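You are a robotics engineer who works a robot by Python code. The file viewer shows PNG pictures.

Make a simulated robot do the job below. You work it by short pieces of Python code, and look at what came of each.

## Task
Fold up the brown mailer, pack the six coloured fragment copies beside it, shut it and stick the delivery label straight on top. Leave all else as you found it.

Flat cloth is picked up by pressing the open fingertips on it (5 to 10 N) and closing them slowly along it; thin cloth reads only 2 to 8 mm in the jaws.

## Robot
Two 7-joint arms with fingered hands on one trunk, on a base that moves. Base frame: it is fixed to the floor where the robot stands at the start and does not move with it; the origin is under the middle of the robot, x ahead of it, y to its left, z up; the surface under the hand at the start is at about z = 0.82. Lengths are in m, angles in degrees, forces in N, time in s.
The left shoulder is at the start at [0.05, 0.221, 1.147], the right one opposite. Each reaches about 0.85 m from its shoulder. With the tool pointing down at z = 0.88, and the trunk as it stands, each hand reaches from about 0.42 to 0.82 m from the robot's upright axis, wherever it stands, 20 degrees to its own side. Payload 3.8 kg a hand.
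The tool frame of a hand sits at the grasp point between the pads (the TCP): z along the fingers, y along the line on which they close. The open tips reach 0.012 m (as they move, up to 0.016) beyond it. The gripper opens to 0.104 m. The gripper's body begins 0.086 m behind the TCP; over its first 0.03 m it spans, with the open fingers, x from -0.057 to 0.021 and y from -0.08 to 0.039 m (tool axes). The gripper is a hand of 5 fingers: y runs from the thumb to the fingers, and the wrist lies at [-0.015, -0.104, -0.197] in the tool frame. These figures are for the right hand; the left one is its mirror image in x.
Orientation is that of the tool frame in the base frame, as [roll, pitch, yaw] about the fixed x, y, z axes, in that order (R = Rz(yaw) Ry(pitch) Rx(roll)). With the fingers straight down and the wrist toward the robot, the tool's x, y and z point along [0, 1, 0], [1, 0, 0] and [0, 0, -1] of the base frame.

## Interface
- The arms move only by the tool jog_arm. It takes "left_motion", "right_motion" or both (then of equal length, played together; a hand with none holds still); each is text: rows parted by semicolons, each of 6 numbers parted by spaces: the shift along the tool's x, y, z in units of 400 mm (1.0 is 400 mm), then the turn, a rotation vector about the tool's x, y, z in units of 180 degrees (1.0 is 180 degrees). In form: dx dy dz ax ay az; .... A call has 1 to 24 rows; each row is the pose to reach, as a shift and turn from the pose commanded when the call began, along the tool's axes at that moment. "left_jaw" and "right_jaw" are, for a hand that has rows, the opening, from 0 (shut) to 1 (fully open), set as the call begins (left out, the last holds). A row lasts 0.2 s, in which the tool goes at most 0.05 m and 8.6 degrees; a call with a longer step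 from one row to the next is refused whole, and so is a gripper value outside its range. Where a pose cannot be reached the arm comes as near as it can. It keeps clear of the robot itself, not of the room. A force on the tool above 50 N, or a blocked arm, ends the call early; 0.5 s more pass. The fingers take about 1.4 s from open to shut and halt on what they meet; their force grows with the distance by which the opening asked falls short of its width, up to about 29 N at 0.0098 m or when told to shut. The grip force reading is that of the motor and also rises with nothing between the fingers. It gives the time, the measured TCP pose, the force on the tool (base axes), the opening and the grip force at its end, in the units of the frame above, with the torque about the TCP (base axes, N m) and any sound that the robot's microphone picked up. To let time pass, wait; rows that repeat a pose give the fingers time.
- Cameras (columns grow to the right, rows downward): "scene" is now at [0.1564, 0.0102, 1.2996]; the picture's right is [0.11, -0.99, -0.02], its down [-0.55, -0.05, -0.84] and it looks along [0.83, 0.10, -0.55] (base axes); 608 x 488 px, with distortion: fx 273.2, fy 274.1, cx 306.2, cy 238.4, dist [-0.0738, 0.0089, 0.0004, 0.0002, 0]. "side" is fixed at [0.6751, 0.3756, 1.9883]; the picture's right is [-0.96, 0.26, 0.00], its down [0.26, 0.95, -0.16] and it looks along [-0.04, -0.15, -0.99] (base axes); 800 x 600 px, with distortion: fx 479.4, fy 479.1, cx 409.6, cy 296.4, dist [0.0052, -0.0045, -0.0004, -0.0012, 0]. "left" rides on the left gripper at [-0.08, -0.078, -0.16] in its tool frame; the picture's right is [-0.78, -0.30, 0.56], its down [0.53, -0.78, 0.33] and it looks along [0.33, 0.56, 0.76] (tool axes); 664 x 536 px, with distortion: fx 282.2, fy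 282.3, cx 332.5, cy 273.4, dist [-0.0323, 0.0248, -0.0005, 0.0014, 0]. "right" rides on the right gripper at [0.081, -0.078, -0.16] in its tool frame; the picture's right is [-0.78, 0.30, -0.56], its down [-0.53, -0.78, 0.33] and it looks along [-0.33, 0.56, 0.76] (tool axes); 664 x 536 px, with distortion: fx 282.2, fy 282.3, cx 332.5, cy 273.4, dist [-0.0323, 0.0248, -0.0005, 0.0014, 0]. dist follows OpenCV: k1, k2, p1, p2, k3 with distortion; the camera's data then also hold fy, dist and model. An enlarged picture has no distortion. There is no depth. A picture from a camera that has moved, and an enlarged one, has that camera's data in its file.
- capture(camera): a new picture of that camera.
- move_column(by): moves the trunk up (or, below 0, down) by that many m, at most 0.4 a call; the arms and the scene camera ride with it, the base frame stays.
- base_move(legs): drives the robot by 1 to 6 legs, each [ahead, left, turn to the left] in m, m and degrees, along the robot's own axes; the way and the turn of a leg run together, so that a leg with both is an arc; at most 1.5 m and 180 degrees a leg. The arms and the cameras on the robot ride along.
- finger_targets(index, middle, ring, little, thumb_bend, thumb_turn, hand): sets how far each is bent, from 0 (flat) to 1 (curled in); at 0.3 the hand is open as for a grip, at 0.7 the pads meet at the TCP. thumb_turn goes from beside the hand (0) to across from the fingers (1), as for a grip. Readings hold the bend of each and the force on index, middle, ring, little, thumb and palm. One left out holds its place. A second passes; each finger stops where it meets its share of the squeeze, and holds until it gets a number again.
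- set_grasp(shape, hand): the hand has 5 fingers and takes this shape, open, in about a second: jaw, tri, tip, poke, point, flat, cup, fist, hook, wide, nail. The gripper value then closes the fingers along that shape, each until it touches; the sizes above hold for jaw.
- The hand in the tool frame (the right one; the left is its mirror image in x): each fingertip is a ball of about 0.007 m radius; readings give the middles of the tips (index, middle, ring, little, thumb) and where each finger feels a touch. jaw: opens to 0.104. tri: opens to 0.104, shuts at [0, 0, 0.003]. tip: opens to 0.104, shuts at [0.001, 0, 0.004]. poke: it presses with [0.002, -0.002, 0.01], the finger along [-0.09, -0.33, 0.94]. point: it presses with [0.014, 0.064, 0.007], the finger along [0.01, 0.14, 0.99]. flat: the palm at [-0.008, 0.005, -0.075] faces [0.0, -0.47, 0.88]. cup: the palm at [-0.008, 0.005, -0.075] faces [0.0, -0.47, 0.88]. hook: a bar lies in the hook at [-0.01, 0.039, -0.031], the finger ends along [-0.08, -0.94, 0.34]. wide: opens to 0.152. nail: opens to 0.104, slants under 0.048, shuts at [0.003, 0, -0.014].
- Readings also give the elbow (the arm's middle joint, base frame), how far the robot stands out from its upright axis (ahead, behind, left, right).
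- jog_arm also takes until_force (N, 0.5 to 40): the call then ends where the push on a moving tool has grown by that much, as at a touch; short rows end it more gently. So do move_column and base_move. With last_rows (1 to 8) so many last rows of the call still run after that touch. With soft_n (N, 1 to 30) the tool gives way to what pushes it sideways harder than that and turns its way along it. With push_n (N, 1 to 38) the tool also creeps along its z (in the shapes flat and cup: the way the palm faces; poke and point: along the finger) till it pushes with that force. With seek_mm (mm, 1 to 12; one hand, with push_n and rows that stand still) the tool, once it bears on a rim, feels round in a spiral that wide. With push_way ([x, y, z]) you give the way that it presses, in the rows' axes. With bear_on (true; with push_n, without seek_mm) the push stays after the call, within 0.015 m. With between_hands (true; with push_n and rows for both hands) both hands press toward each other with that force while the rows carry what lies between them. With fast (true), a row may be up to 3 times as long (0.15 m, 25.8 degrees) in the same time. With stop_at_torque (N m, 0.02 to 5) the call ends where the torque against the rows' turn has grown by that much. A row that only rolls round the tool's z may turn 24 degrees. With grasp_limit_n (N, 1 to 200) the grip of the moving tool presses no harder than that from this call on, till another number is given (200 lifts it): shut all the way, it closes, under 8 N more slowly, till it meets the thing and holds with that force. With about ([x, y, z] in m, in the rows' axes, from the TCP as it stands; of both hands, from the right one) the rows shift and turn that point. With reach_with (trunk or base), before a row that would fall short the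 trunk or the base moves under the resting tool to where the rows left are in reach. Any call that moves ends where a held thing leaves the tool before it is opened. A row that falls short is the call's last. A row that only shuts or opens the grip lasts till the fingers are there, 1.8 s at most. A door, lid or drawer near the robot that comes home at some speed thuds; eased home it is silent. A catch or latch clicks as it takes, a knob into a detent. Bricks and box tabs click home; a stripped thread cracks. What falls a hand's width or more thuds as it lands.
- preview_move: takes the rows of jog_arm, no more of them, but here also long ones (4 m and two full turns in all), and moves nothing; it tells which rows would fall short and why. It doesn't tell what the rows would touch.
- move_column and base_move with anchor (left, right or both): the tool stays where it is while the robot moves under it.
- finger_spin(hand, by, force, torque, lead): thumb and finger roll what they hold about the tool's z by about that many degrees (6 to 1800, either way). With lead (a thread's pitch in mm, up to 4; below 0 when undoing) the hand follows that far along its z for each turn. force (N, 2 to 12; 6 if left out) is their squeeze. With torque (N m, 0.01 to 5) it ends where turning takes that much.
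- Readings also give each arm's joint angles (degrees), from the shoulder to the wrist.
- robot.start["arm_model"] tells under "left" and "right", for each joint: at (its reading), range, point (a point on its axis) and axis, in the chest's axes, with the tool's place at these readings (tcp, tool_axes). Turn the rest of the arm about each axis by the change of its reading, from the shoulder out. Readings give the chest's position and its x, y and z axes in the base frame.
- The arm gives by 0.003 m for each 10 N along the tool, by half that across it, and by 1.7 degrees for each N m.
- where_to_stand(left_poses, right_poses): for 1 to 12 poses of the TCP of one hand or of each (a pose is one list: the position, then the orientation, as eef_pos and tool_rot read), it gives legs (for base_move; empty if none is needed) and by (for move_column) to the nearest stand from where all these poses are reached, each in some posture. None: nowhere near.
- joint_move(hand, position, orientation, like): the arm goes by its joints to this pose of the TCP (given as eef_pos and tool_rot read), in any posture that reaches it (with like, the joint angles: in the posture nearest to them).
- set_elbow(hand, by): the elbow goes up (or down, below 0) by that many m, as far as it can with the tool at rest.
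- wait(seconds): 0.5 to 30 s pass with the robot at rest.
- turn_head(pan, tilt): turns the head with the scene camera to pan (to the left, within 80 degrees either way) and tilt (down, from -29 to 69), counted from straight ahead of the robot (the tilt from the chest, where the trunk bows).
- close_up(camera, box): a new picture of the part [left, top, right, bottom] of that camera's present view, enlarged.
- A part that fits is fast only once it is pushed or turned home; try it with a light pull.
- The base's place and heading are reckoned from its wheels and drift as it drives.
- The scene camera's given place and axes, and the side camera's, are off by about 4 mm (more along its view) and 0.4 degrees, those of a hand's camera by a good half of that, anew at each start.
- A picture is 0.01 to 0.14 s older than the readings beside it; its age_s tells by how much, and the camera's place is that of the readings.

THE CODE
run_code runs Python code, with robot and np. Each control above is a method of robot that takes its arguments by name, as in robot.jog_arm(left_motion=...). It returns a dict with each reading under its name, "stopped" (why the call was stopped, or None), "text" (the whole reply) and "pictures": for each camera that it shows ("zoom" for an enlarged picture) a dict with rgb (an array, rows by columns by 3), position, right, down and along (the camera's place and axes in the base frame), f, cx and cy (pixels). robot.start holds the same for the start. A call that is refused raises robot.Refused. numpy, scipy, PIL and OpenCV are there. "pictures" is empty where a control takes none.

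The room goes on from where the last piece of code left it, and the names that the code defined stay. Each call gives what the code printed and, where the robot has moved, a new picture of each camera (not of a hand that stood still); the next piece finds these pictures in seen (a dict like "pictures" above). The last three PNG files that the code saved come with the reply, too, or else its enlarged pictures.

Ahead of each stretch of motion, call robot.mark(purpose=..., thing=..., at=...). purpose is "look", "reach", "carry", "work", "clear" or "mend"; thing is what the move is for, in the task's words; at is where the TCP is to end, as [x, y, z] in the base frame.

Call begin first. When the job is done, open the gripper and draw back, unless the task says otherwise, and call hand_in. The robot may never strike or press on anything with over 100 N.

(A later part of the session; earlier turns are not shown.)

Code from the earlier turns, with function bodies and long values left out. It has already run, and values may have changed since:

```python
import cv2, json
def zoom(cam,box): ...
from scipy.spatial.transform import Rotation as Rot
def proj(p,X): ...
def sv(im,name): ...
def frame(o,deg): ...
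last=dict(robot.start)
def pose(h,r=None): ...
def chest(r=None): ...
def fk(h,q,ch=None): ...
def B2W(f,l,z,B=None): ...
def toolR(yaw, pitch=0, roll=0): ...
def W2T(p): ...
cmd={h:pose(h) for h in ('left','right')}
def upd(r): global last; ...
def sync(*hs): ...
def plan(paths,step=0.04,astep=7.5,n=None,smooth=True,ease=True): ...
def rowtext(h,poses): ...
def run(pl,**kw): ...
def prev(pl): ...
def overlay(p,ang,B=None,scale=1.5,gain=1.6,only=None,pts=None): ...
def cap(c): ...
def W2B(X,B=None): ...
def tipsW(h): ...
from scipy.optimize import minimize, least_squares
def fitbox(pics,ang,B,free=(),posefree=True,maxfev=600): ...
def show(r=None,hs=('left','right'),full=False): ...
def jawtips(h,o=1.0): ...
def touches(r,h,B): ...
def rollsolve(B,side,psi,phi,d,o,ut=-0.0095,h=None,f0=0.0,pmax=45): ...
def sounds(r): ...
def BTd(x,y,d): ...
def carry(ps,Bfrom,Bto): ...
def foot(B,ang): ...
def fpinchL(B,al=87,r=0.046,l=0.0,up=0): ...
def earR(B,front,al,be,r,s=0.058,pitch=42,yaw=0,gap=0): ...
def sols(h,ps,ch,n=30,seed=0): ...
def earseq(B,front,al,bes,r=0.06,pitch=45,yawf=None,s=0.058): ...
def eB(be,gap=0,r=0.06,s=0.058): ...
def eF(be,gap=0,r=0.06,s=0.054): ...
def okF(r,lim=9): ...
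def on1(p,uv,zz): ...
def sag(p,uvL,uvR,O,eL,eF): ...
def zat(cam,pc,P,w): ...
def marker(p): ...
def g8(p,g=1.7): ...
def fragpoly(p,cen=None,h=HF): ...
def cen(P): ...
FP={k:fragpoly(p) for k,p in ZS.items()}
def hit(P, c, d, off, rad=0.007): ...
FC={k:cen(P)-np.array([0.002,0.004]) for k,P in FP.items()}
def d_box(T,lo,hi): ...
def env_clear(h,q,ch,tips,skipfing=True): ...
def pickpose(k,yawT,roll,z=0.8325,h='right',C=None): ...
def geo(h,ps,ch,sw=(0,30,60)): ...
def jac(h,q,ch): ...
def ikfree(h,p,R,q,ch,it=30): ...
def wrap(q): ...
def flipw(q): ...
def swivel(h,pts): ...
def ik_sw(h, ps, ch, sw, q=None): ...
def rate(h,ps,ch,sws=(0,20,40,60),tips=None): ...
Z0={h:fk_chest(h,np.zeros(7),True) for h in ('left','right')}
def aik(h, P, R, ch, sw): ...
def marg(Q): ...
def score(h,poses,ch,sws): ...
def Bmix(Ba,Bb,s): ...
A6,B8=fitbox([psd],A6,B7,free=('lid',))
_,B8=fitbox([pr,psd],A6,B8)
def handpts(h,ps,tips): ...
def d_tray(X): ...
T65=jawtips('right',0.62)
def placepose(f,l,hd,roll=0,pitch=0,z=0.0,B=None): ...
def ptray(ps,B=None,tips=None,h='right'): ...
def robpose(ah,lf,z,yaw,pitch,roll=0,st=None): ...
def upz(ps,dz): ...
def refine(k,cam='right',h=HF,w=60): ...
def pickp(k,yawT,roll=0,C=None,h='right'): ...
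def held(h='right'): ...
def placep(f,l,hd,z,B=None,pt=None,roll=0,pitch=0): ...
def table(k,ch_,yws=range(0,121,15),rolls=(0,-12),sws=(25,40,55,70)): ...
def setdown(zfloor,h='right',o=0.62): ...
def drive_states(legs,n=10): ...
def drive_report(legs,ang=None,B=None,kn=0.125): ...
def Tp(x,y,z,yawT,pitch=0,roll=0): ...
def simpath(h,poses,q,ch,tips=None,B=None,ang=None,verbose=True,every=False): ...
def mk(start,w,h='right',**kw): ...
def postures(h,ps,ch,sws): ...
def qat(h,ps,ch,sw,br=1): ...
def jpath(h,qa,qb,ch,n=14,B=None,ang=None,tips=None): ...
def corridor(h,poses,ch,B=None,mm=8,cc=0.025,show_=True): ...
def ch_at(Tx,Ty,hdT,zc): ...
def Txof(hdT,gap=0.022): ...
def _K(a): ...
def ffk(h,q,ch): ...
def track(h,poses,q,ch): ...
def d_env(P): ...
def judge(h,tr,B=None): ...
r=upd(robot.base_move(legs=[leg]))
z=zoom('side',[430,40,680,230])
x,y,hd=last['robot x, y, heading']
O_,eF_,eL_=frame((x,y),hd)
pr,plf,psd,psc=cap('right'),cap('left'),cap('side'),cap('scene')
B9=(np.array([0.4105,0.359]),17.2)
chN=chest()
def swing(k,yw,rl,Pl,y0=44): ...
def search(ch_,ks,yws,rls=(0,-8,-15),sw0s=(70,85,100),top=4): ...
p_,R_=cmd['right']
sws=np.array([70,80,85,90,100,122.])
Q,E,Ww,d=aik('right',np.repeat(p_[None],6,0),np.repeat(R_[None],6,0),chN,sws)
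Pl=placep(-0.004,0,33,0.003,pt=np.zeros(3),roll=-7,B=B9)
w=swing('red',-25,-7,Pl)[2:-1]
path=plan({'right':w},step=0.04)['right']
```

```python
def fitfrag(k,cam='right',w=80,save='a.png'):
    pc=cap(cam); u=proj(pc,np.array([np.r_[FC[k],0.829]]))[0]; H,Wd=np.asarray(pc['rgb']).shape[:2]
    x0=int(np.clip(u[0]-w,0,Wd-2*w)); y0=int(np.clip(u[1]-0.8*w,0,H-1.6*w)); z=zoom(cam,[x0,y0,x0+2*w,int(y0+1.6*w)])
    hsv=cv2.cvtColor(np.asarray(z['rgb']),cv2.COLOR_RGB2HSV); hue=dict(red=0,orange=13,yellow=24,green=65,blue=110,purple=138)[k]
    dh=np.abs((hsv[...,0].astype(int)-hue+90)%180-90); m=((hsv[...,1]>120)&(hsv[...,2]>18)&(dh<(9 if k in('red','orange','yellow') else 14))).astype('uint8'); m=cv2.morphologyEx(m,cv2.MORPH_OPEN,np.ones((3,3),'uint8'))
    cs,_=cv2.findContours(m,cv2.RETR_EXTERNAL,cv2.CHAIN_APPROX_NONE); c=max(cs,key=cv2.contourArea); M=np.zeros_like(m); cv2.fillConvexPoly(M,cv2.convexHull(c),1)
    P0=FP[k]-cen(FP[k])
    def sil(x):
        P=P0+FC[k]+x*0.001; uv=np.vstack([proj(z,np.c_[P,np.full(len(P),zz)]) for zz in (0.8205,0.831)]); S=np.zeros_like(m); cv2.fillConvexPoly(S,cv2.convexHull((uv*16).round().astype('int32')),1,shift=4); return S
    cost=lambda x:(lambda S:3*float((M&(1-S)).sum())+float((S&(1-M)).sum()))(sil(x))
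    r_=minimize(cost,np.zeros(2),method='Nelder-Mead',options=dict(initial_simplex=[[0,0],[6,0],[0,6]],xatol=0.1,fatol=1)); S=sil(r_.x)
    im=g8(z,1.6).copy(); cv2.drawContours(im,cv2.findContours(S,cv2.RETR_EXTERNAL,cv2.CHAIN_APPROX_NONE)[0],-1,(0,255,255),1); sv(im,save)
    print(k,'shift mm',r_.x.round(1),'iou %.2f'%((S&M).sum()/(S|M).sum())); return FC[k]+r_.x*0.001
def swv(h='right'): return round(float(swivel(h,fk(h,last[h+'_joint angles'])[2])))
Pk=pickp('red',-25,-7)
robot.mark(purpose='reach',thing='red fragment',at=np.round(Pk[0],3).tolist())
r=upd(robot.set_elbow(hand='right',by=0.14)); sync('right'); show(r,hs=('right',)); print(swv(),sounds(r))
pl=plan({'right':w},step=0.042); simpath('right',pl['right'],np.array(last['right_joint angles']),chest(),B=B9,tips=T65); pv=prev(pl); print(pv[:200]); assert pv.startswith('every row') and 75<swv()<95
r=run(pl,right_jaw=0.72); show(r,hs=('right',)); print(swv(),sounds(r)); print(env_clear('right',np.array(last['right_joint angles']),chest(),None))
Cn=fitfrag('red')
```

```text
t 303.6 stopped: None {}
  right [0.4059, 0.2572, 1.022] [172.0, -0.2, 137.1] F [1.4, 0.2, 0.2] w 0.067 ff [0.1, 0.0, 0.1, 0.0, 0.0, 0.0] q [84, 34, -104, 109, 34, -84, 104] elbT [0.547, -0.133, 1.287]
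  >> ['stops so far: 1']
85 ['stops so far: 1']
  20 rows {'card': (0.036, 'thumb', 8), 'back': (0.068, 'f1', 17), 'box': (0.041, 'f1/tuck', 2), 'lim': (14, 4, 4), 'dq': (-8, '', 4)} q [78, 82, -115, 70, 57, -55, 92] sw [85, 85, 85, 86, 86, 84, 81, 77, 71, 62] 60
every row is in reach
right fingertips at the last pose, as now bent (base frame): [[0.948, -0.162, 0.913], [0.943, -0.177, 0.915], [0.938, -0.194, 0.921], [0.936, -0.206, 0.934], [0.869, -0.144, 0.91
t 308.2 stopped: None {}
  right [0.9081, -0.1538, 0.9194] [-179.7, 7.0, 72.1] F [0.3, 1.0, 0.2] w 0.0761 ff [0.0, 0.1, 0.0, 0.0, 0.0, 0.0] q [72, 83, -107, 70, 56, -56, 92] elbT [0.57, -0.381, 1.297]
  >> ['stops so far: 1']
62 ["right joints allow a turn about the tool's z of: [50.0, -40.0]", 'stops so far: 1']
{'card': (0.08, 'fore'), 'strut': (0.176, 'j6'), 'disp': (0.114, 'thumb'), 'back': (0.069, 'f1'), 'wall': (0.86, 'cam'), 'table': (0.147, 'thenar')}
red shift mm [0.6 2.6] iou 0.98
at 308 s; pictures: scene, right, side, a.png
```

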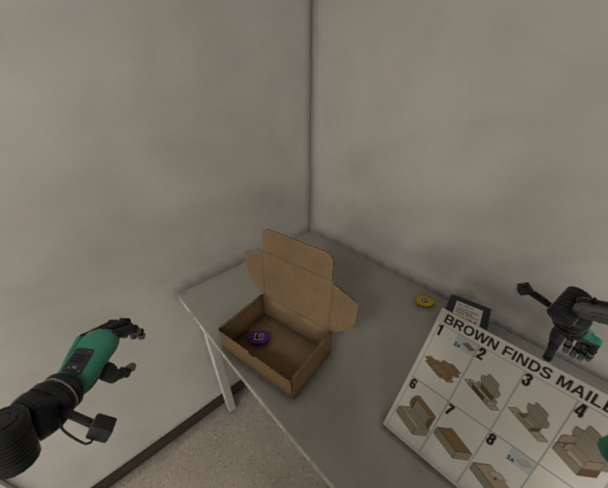

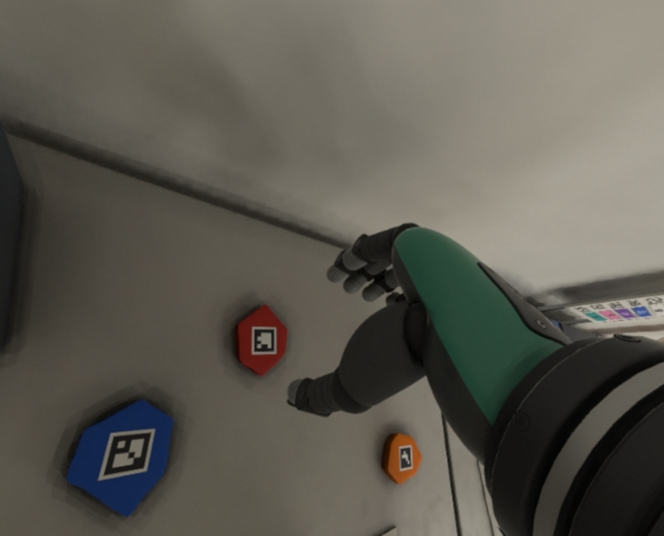

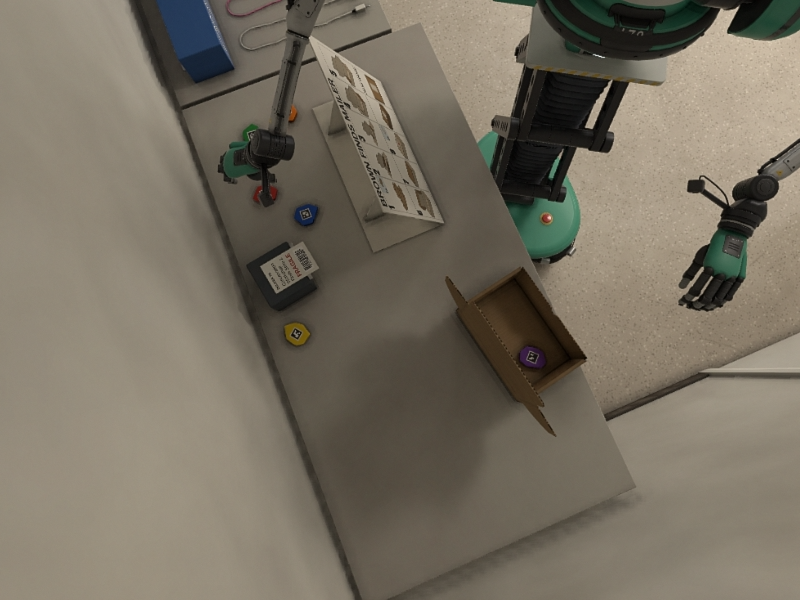

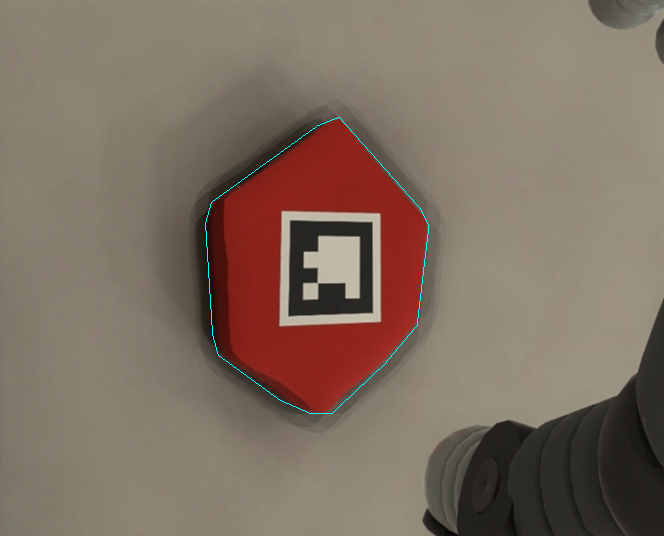

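```python
FC['red']=Cn
for k in ('blue','orange'): FC[k]=fitfrag(k,save='b.png')
def descend_grip(k,yw,rl,h='right'):
    sync(h); Pk=pickp(k,yw,rl,h=h); pl=plan({h:[upz(Pk,0.03),upz(Pk,0.002)]},step=0.02,astep=5)
    simpath(h,pl[h],np.array(last[h+'_joint angles']),chest(),B=B9,tips=jawtips(h,0.62)); pv=prev(pl); assert pv.startswith('every row'),pv
    r=run(pl); show(r,hs=(h,)); T=tipsW(h); print(np.round(T,4),swv(h))
    assert not r['stopped'] and np.linalg.norm(last[h+'_wrist_force'])<6
    dz=max(0.8286-T[:3,2].min(),0.8299-T[4,2]); dxy=(Pk[0]-pose(h)[0])[:2]; print('dz',round(dz,4),dxy.round(4))
    ps=(cmd[h][0]+np.r_[np.clip(dxy,-0.004,0.004),np.clip(dz,-0.005,0.004)],cmd[h][1])
    r=run({h:[ps]*7},**{h+'_jaw':0.0},grasp_limit_n=13); show(r,hs=(h,)); touches(r,h,((0,0),0)); print(sounds(r)); return r
r=descend_grip('red',-36,-7)
z=refine('red',w=100)
```

```text
blue shift mm [3.  2.5] iou 0.98
orange shift mm [-0.1  8.1] iou 0.97
  6 rows {'card': (0.033, 'fore', 5), 'disp': (0.067, 'cam', 5), 'table': (0.062, 'thenar', 5), 'lim': (38, 3, 2), 'dq': (-5, '', 2)} q [60, 65, -109, 47, 67, -51, 99] sw [61, 58, 56, 53, 51, 50] 50
t 309.8 stopped: None {}
  right [0.9074, -0.1521, 0.8349] [-179.2, 7.0, 61.3] F [0.1, -0.6, -0.4] w 0.0761 ff [0.0, 0.0, 0.0, 0.1, 0.0, 0.0] q [59, 65, -107, 47, 66, -51, 98] elbT [0.58, -0.309, 1.24]
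  >> ['stops so far: 1']
[[ 0.9494 -0.1693  0.8297]
 [ 0.94   -0.1835  0.8315]
 [ 0.9335 -0.1986  0.8372]
 [ 0.926  -0.2085  0.8523]
 [ 0.8672 -0.1302  0.8326]] 51
dz -0.0011 [0.001  0.0002]
t 311.7 stopped: None {}
  right [0.9099, -0.1518, 0.8343] [-179.5, 7.0, 61.3] F [0.9, 0.2, 2.6] w 0.0501 ff [2.9, 0.0, 0.0, 0.0, 0.7, 0.1] q [59, 65, -107, 46, 67, -51, 98] elbT [0.576, -0.307, 1.241]
  >> ['stops so far: 1']
  touch right 0 [ 0.9404 -0.1593  0.0029] 2.9
  touch right 4 [ 0.8836 -0.1384  0.0114] 0.7
["right joints allow a turn about the tool's z of: [20.0, -40.0]", 'stops so far: 1']
at 312 s; pictures: scene, right, side, b.png, a.png
```

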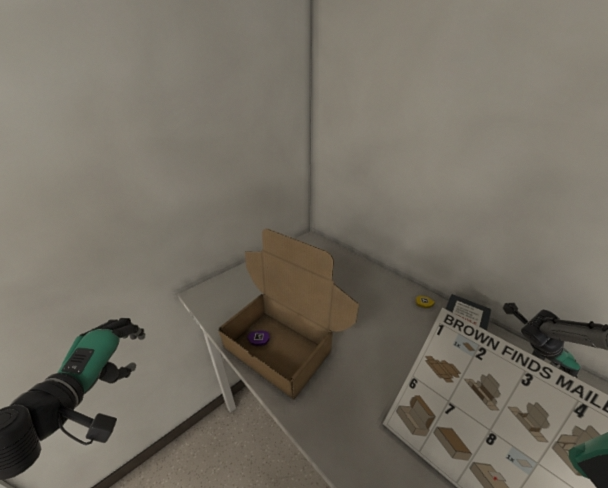

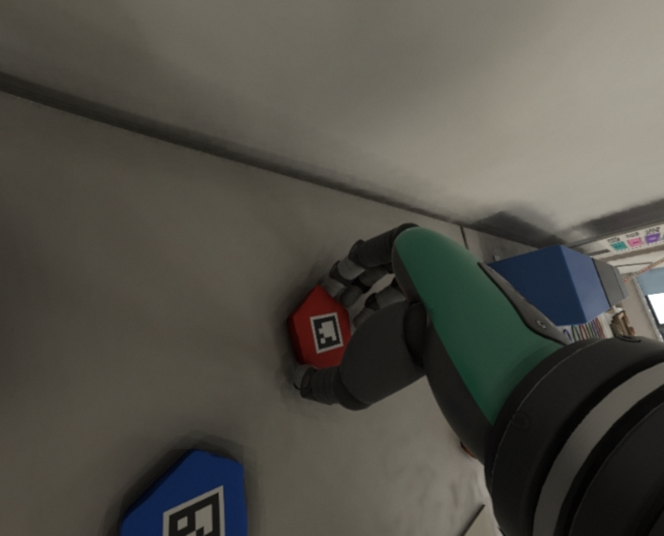

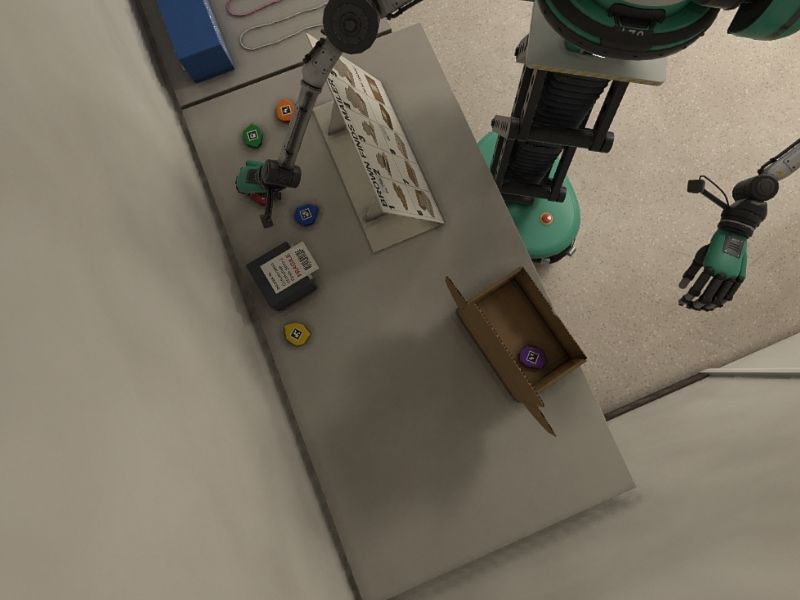

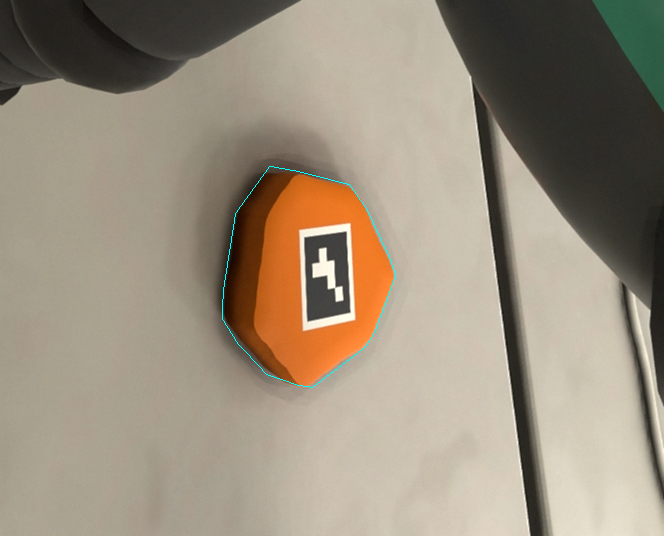

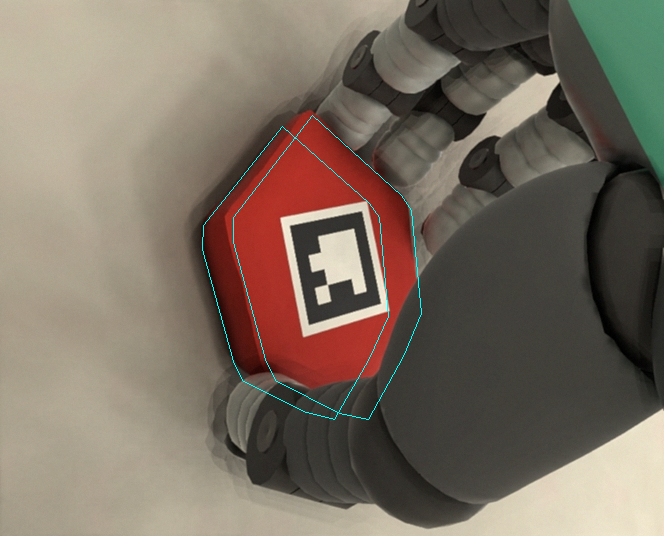

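```python
def pickp(k,yawT,roll=0,C=None,h='right'):
    R=toolR(yawT+7.2,0.2-0.2*roll*(1 if h=='right' else -1),roll); sx=1 if h=='right' else -1
    return np.r_[(FC[k] if C is None else C),0.8302]-R@np.array([-0.001*sx,0,0.0035]),R
ps=(cmd['right'][0]+[0,0,0.0005],toolR(-36+7.2,2.0,-7))
r=run({'right':[ps]*4}); show(r,hs=('right',)); touches(r,'right',((0,0),0)); print(np.round(tipsW('right'),4))
z=refine('red',w=100)
```

```text
t 312.7 stopped: None {}
  right [0.9098, -0.1518, 0.8341] [178.4, 6.8, 61.6] F [-0.4, -0.2, 1.9] w 0.0463 ff [8.0, 3.9, 0.0, 0.1, 11.8, 0.0] q [59, 65, -108, 48, 63, -51, 102] elbT [0.577, -0.312, 1.242]
  >> ['stops so far: 1']
  touch right 0 [ 0.9355 -0.1584  0.0099] 8.0
  touch right 1 [ 0.9264 -0.1743  0.0125] 3.9
  touch right 4 [ 0.8871 -0.1405  0.0107] 11.8
[[ 0.9402 -0.162   0.8299]
 [ 0.9314 -0.1762  0.8319]
 [ 0.9178 -0.1868  0.8376]
 [ 0.9278 -0.2076  0.852 ]
 [ 0.8812 -0.137   0.83  ]]
at 313 s; pictures: scene, right, side, a.png
```

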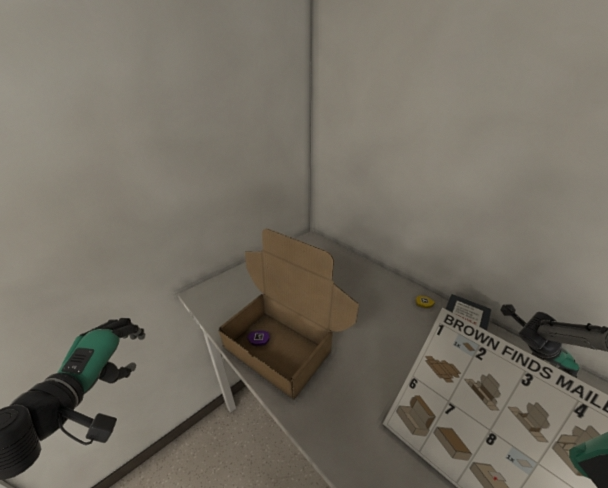

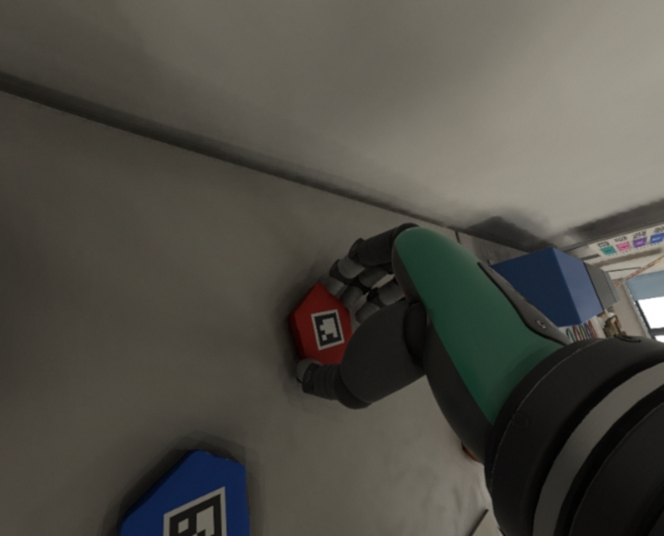

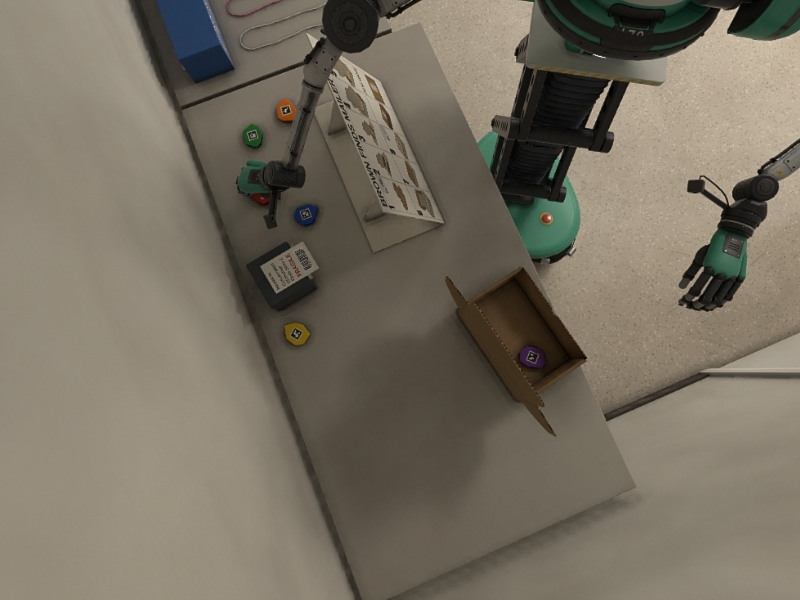

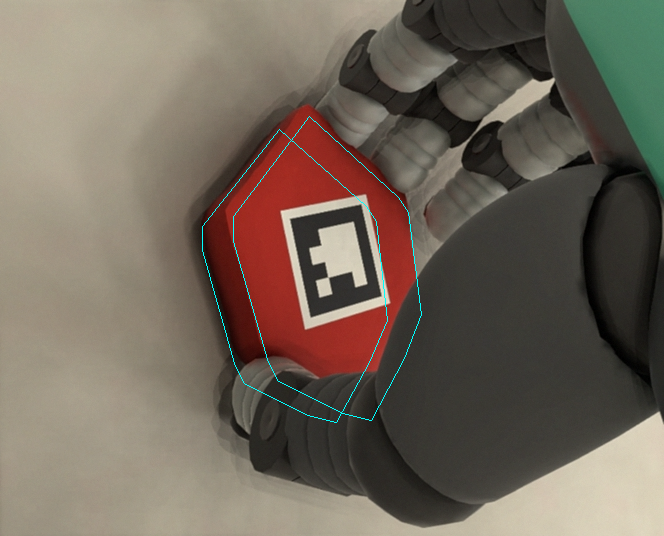

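```python
def grab_state(h='right'):
    p,R=pose(h); pt=held(h); Rl=toolR(np.degrees(np.arctan2(R[1,1],R[0,1])),0,0)
    return dict(pt=pt,zc=(p+R@pt)[2]-0.82,dR=Rl.T@R)
def placeg(G,f,l,hd,zf,B=None):
    B=B or B9; R=toolR(B[1]+hd,0,0)@G['dR']; return B2W(f,l,zf+G['zc'],B)-R@G['pt'],R
def liftcheck(h='right'):
    sync(h); w0=last[h+'_width']; r=run({h:[upz(cmd[h],d) for d in (0.004,0.011,0.02,0.03)]}); show(r,hs=(h,))
    ok=(not r['stopped']) and abs(last[h+'_width']-w0)<0.003 and last[h+'_finger forces'][4]>5; print('holds',ok); return ok
def carry_in(k,yw,rl,Pl):
    w=swing(k,yw,rl,Pl)[::-1][1:]+[upz(Pl,0.02)]; pl=plan({'right':w},step=0.04)
    simpath('right',pl['right'],np.array(last['right_joint angles']),chest(),B=B9,tips=T65)
    pv=robot.preview_move(right_motion=rowtext('right',pl['right'][1::2]+pl['right'][-1:]))['text']; assert pv.startswith('every row'),pv
    r=run(pl); show(r,hs=('right',)); print(swv(),sounds(r)); touches(r,'right',B9); return r
G=grab_state(); print(G['pt'],G['zc']); Pl=placeg(G,-0.006,0.0,33,0.0025); print(ptray(Pl,B9))
robot.mark(purpose='carry',thing='red fragment',at=np.round(Pl[0],3).tolist())
if liftcheck():
    r=carry_in('red',-36,-7,Pl)
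sv(overlay(cap('right'),A6,B9,gain=2.2,only=['base']),'a.png')
```

```text
[ 0.      -0.00065  0.0035 ] 0.010607954324018287
(np.float64(0.015523086054678916), np.str_('thenar'))
t 314.3 stopped: None {}
  right [0.9085, -0.1528, 0.8621] [178.2, 6.7, 61.4] F [-0.3, 0.3, 0.4] w 0.0462 ff [8.0, 3.8, 0.0, 0.0, 11.7, 0.0] q [63, 71, -107, 56, 60, -55, 103] elbT [0.578, -0.329, 1.26]
  >> ['stops so far: 1']
holds True
  28 rows {'card': (0.037, 'thumb', 12), 'box': (0.022, 'thumb/F', 27), 'lim': (14, 4, 16), 'dq': (-13, '', 24)} q [66, 4, -101, 50, 34, -61, 85] sw [58, 72, 80, 85, 87, 88, 89, 89, 90, 90] 90
t 321.2 stopped: None {}
  right [0.4044, 0.3579, 0.8503] [178.6, 7.2, 139.7] F [0.2, -0.4, 0.2] w 0.0457 ff [7.5, 3.8, 0.0, 0.1, 11.2, 0.1] q [66, 3, -103, 47, 35, -60, 85] elbT [0.42, -0.051, 1.197]
  >> ['stops so far: 1']
89 ["right joints allow a turn about the tool's z of: [20.0, -50.0]", 'stops so far: 1']
  touch right 0 [0.0125 0.0196 0.0268] 7.5
  touch right 1 [0.02   0.005  0.0287] 3.8
  touch right 4 [-0.0292 -0.0128  0.0258] 11.2
at 321 s; pictures: scene, right, side, a.png
```

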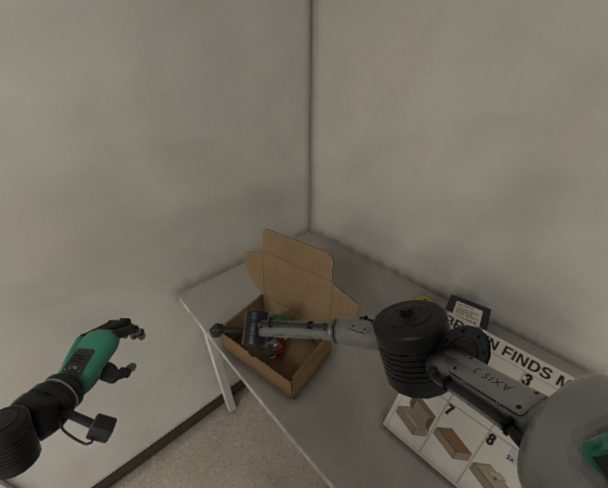

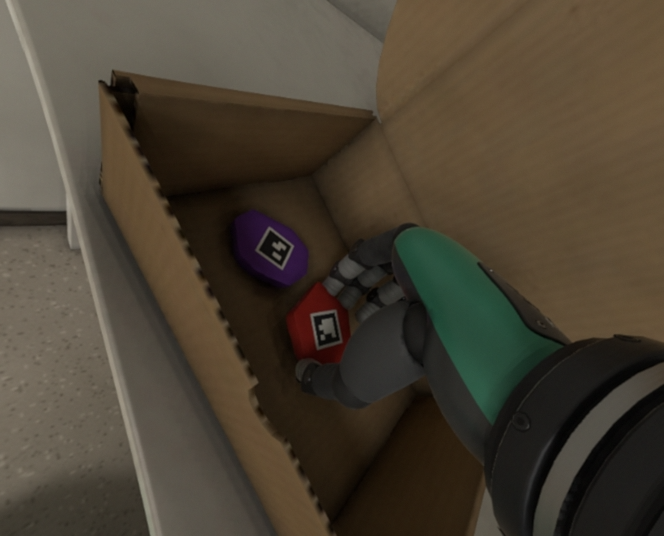

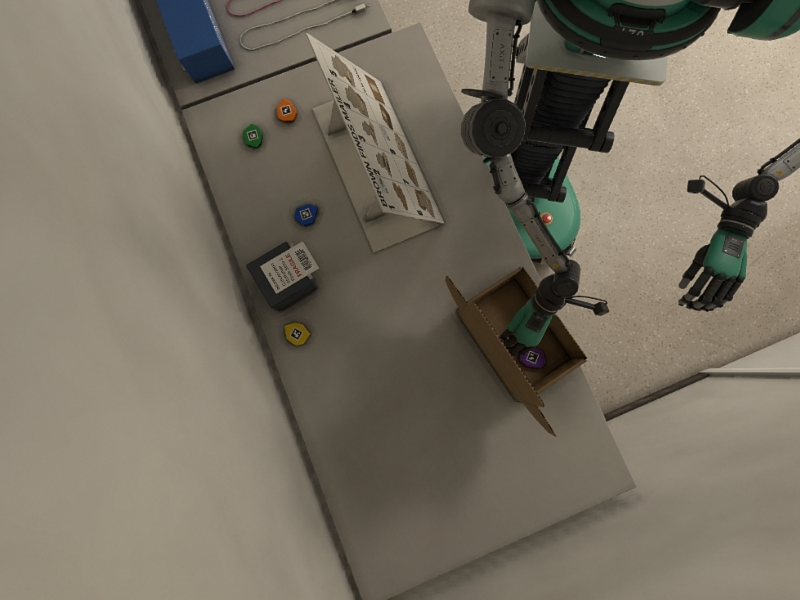

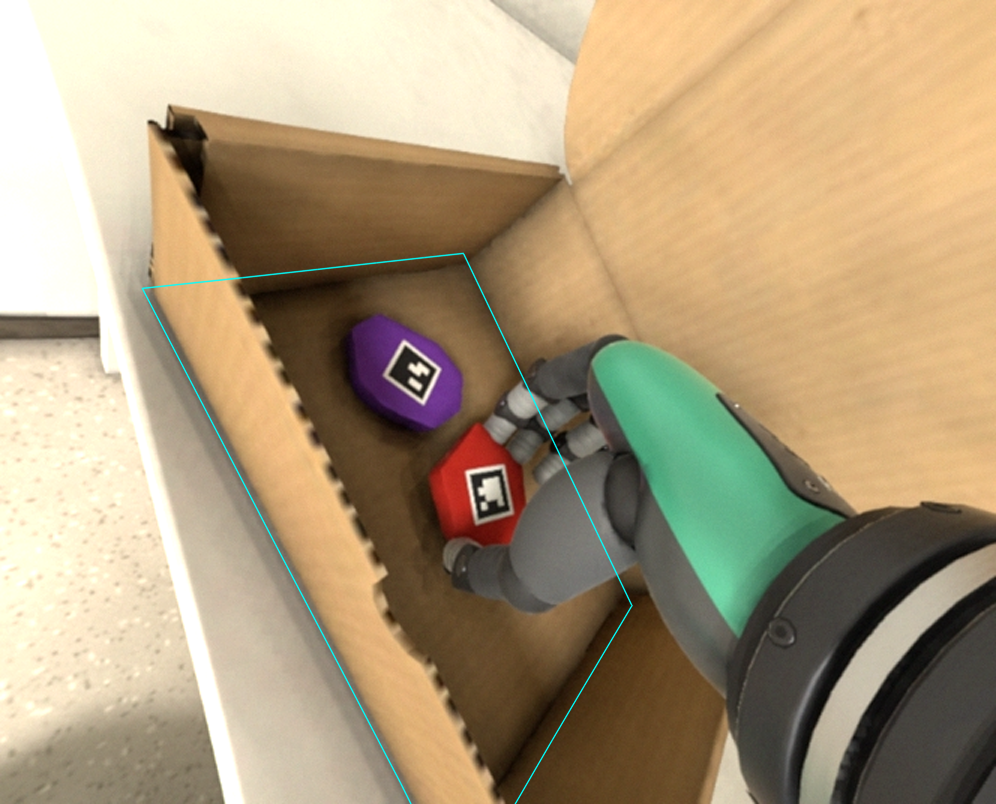

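```python
def setdown2(Pl,G,h='right',o=0.66):
    sync(h); r=run(plan({h:[upz(Pl,0.0008)]},step=0.007,ease=False)); show(r,hs=(h,))
    ps=(cmd[h][0]+cmd[h][1][:,1]*G['pt'][1]*0.7+[0,0,0.0015],cmd[h][1])
    r=run({h:[cmd[h],ps,ps]},**{h+'_jaw':o}); show(r,hs=(h,)); print(sounds(r)); sync(h); return r
def go_out(k,yw,rl,hover=0.07):
    Pl=cmd['right']; w=swing(k,yw,rl,Pl)[:-2]+[upz(pickp(k,yw,rl),hover)]; pl=plan({'right':w},step=0.043)
    q=simpath('right',pl['right'],np.array(last['right_joint angles']),chest(),B=B9,tips=T65); simpath('right',mk(w[-1],[pickp(k,yw,rl)],step=0.03),q,chest(),B=B9,tips=T65)
    pv=robot.preview_move(right_motion=rowtext('right',pl['right'][1::2]+pl['right'][-1:]))['text']; assert pv.startswith('every row'),pv
    return pl
r=setdown2(Pl,G)
FC['green']=FC['green']+[0.0,0.005]
pl=go_out('green',-48,-7)
robot.mark(purpose='reach',thing='green fragment',at=np.round(pickp('green',-48,-7)[0],3).tolist())
n1=5; r=run({'right':pl['right'][:n1]}) if False else None
r=run(pl); show(r,hs=('right',)); print(swv(),sounds(r)); print(env_clear('right',np.array(last['right_joint angles']),chest(),None))
FC['green']=fitfrag('green'); print(fitbox([cap('side')],A6,B8)[1])
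```

```text
t 322.0 stopped: None {}
  right [0.4067, 0.3574, 0.8366] [178.2, 6.6, 140.2] F [0.0, -0.7, -0.6] w 0.0455 ff [7.5, 4.2, 0.1, 0.1, 11.6, 0.0] q [64, 2, -103, 45, 34, -58, 85] elbT [0.419, -0.051, 1.191]
  >> ['stops so far: 1']
t 323.8 stopped: None {}
  right [0.4066, 0.3578, 0.8371] [178.2, 6.6, 140.2] F [-0.2, -0.1, -0.8] w 0.0684 ff [0.1, 0.1, 0.0, 0.1, 0.0, 0.0] q [64, 2, -103, 45, 34, -58, 85] elbT [0.419, -0.051, 1.191]
  >> ['stops so far: 1']
["right joints allow a turn about the tool's z of: [20.0, -50.0]", 'stops so far: 1']
  28 rows {'card': (0.039, 'thumb', 13), 'box': (0.024, 'thumb/F', 0), 'lim': (15, 4, 9), 'dq': (-13, '', 4)} q [70, 91, -116, 67, 62, -55, 104] sw [89, 89, 88, 88, 87, 85, 81, 76, 66, 49] 49
  4 rows {'card': (0.03, 'fore', 3), 'table': (0.059, 'thenar', 3), 'lim': (24, 3, 3), 'dq': (-5, '', 2)} q [60, 77, -123, 53, 73, -43, 107] sw [47, 41, 35, 32] 32
t 330.5 stopped: None {}
  right [0.9019, -0.3113, 0.9084] [178.2, 7.3, 48.9] F [0.0, -0.7, 0.2] w 0.0685 ff [0.0, 0.1, 0.1, 0.0, 0.0, 0.0] q [62, 93, -107, 70, 61, -57, 104] elbT [0.549, -0.428, 1.309]
  >> ['stops so far: 1']
51 ["right joints allow a turn about the tool's z of: [50.0, -50.0]", 'stops so far: 1']
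{'card': (0.069, 'fore'), 'strut': (0.132, 'thumb'), 'disp': (0.199, 'cam'), 'back': (0.106, 'f0'), 'wall': (0.986, 'upper'), 'table': (0.133, 'thenar')}
green shift mm [-0.4 -0.2] iou 0.98
(array([0.4095, 0.3595]), 17.78)
at 331 s; pictures: scene, right, side, a.png
```

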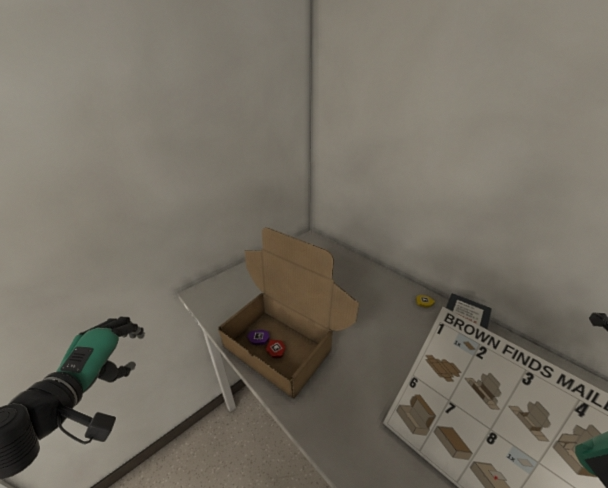

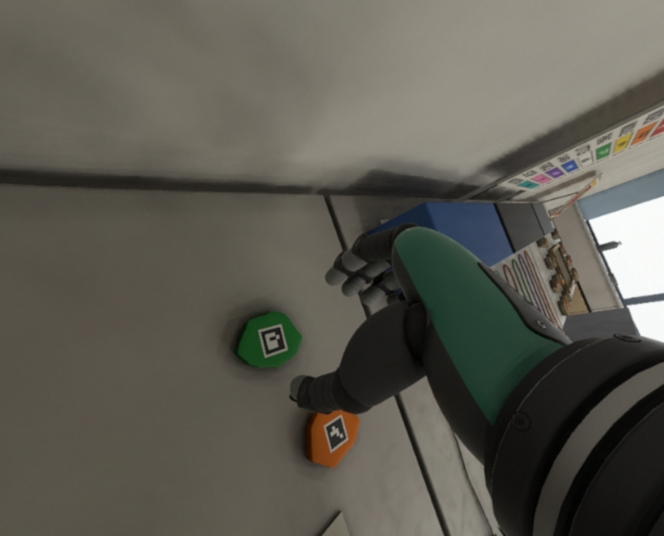

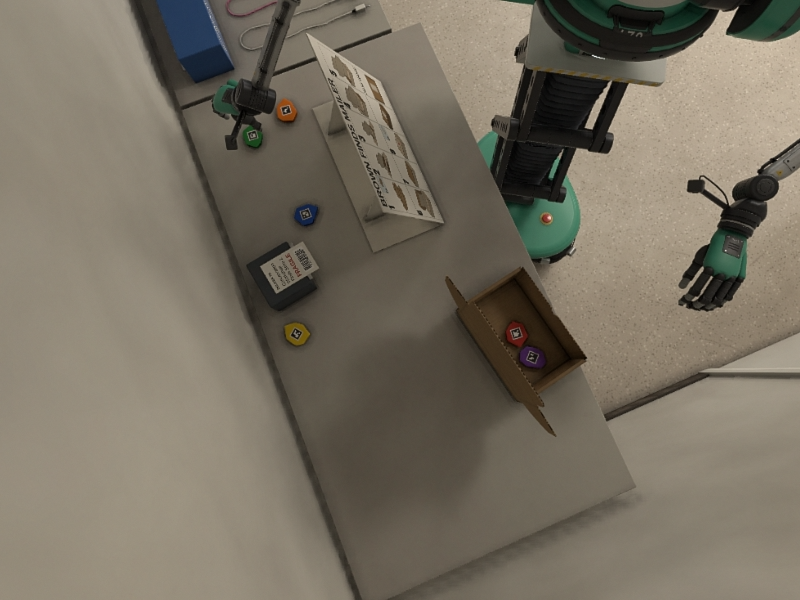

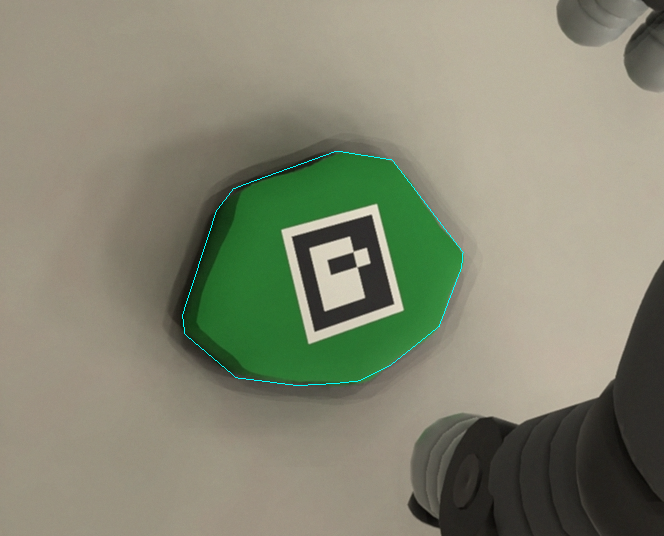

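```python
def descend_grip(k,yw,rl,h='right',o=0.72):
    sync(h); Pk=pickp(k,yw,rl,h=h); pl=plan({h:[upz(Pk,0.03),upz(Pk,0.0015)]},step=0.02,astep=5)
    simpath(h,pl[h],np.array(last[h+'_joint angles']),chest(),B=B9,tips=jawtips(h,o)); pv=prev(pl); assert pv.startswith('every row'),pv
    r=run(pl,**{h+'_jaw':o}); show(r,hs=(h,)); T=tipsW(h); print(np.round(T[:,2],4),swv(h))
    assert not r['stopped'] and np.linalg.norm(last[h+'_wrist_force'])<7
    a=0.8295-T[:2,2].min(); b=0.8297-T[4,2]; dz=(a+b)/2; dp=np.clip(np.degrees((a-b)/0.09),-2.5,2.5); dxy=(Pk[0]-pose(h)[0])[:2]; print('dz',round(dz,4),'dpitch',round(dp,1),dxy.round(4))
    Rn=Rot.from_rotvec(np.radians(dp)*np.cross(cmd[h][1][:,1],[0,0,1.])).as_matrix()@cmd[h][1]
    ps=(cmd[h][0]+np.r_[np.clip(dxy,-0.004,0.004),np.clip(dz,-0.005,0.004)],Rn)
    r=run({h:[ps]*9},**{h+'_jaw':0.0},grasp_limit_n=13); show(r,hs=(h,)); touches(r,h,((0,0),0)); print(sounds(r))
    return last[h+'_finger forces'][4]>6 and last[h+'_width']>0.035
FC['orange']=fitfrag('orange',save='b.png')
ok=descend_grip('green',-46,-6)
if ok:
    G=grab_state(); print(G['pt'],G['zc']); Pl=placeg(G,-0.006,-0.066,33,0.0025); print(ptray(Pl,B9))
    robot.mark(purpose='carry',thing='green fragment',at=np.round(Pl[0],3).tolist())
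    if liftcheck(): r=carry_in('green',-46,-6,Pl)
sv(overlay(cap('right'),A6,B9,gain=2.2,only=['base']),'a.png')
```

```text
orange shift mm [ 0.8 -1.3] iou 0.90
  5 rows {'card': (0.028, 'fore', 4), 'table': (0.061, 'thenar', 4), 'lim': (34, 3, 3), 'dq': (-4, '', 1)} q [54, 81, -113, 57, 67, -43, 108] sw [49, 46, 42, 38, 36] 36
t 331.9 stopped: None {}
  right [0.9045, -0.3111, 0.8342] [178.7, 5.5, 51.4] F [0.2, -0.3, -0.4] w 0.0746 ff [0.1, 0.1, 0.0, 0.0, 0.1, 0.0] q [53, 81, -112, 57, 67, -43, 108] elbT [0.566, -0.387, 1.271]
  >> ['stops so far: 1']
[0.8308 0.8328 0.838  0.8533 0.8305] 36
dz -0.0011 dpitch -0.3 [-0.0005 -0.001 ]
t 333.9 stopped: None {}
  right [0.9038, -0.3138, 0.833] [178.7, 5.7, 51.4] F [-0.1, 0.2, 0.4] w 0.0427 ff [6.3, 4.6, 0.0, 0.0, 11.2, 0.0] q [53, 81, -112, 57, 67, -42, 108] elbT [0.566, -0.387, 1.271]
  >> ['stops so far: 1']
  touch right 0 [ 0.9252 -0.3251  0.0088] 6.3
  touch right 1 [ 0.9178 -0.3367  0.01  ] 4.6
  touch right 4 [ 0.8857 -0.2969  0.0098] 11.2
["right joints allow a turn about the tool's z of: [30.0, -40.0]", 'stops so far: 1']
[ 0.      -0.00065  0.0035 ] 0.009503528065765154
(np.float64(0.016248776915121093), np.str_('thumb'))
t 335.1 stopped: None {}
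  right [0.9042, -0.3127, 0.8632] [179.0, 5.8, 51.5] F [-0.7, -0.4, -0.5] w 0.0424 ff [6.6, 5.1, 0.3, 0.0, 11.5, 0.1] q [56, 87, -109, 63, 64, -47, 106] elbT [0.561, -0.404, 1.29]
  >> ['stops so far: 1']
holds True
  30 rows {'card': (0.038, 'thumb', 15), 'box': (0.019, 'thumb/iR', 29), 'lim': (14, 4, 19), 'dq': (-9, '', 25)} q [62, 20, -97, 74, 26, -68, 89] sw [46, 64, 75, 82, 87, 90, 91, 94, 95, 95] 95
t 342.3 stopped: None {}
  right [0.4255, 0.2945, 0.8571] [179.0, 5.6, 140.0] F [0.0, -0.5, 0.2] w 0.0414 ff [6.8, 5.1, 0.2, 0.1, 11.0, 0.0] q [64, 21, -98, 75, 27, -68, 90] elbT [0.493, -0.109, 1.192]
  >> ['stops so far: 1']
94 ["right joints allow a turn about the tool's z of: [60.0, -50.0]", 'stops so far: 1']
  touch right 0 [ 0.0134 -0.0512  0.0326] 6.8
  touch right 1 [ 0.0213 -0.0609  0.0343] 5.1
  touch right 4 [-0.0261 -0.0791  0.0335] 11.0
at 342 s; pictures: scene, right, side, b.png, a.png
```

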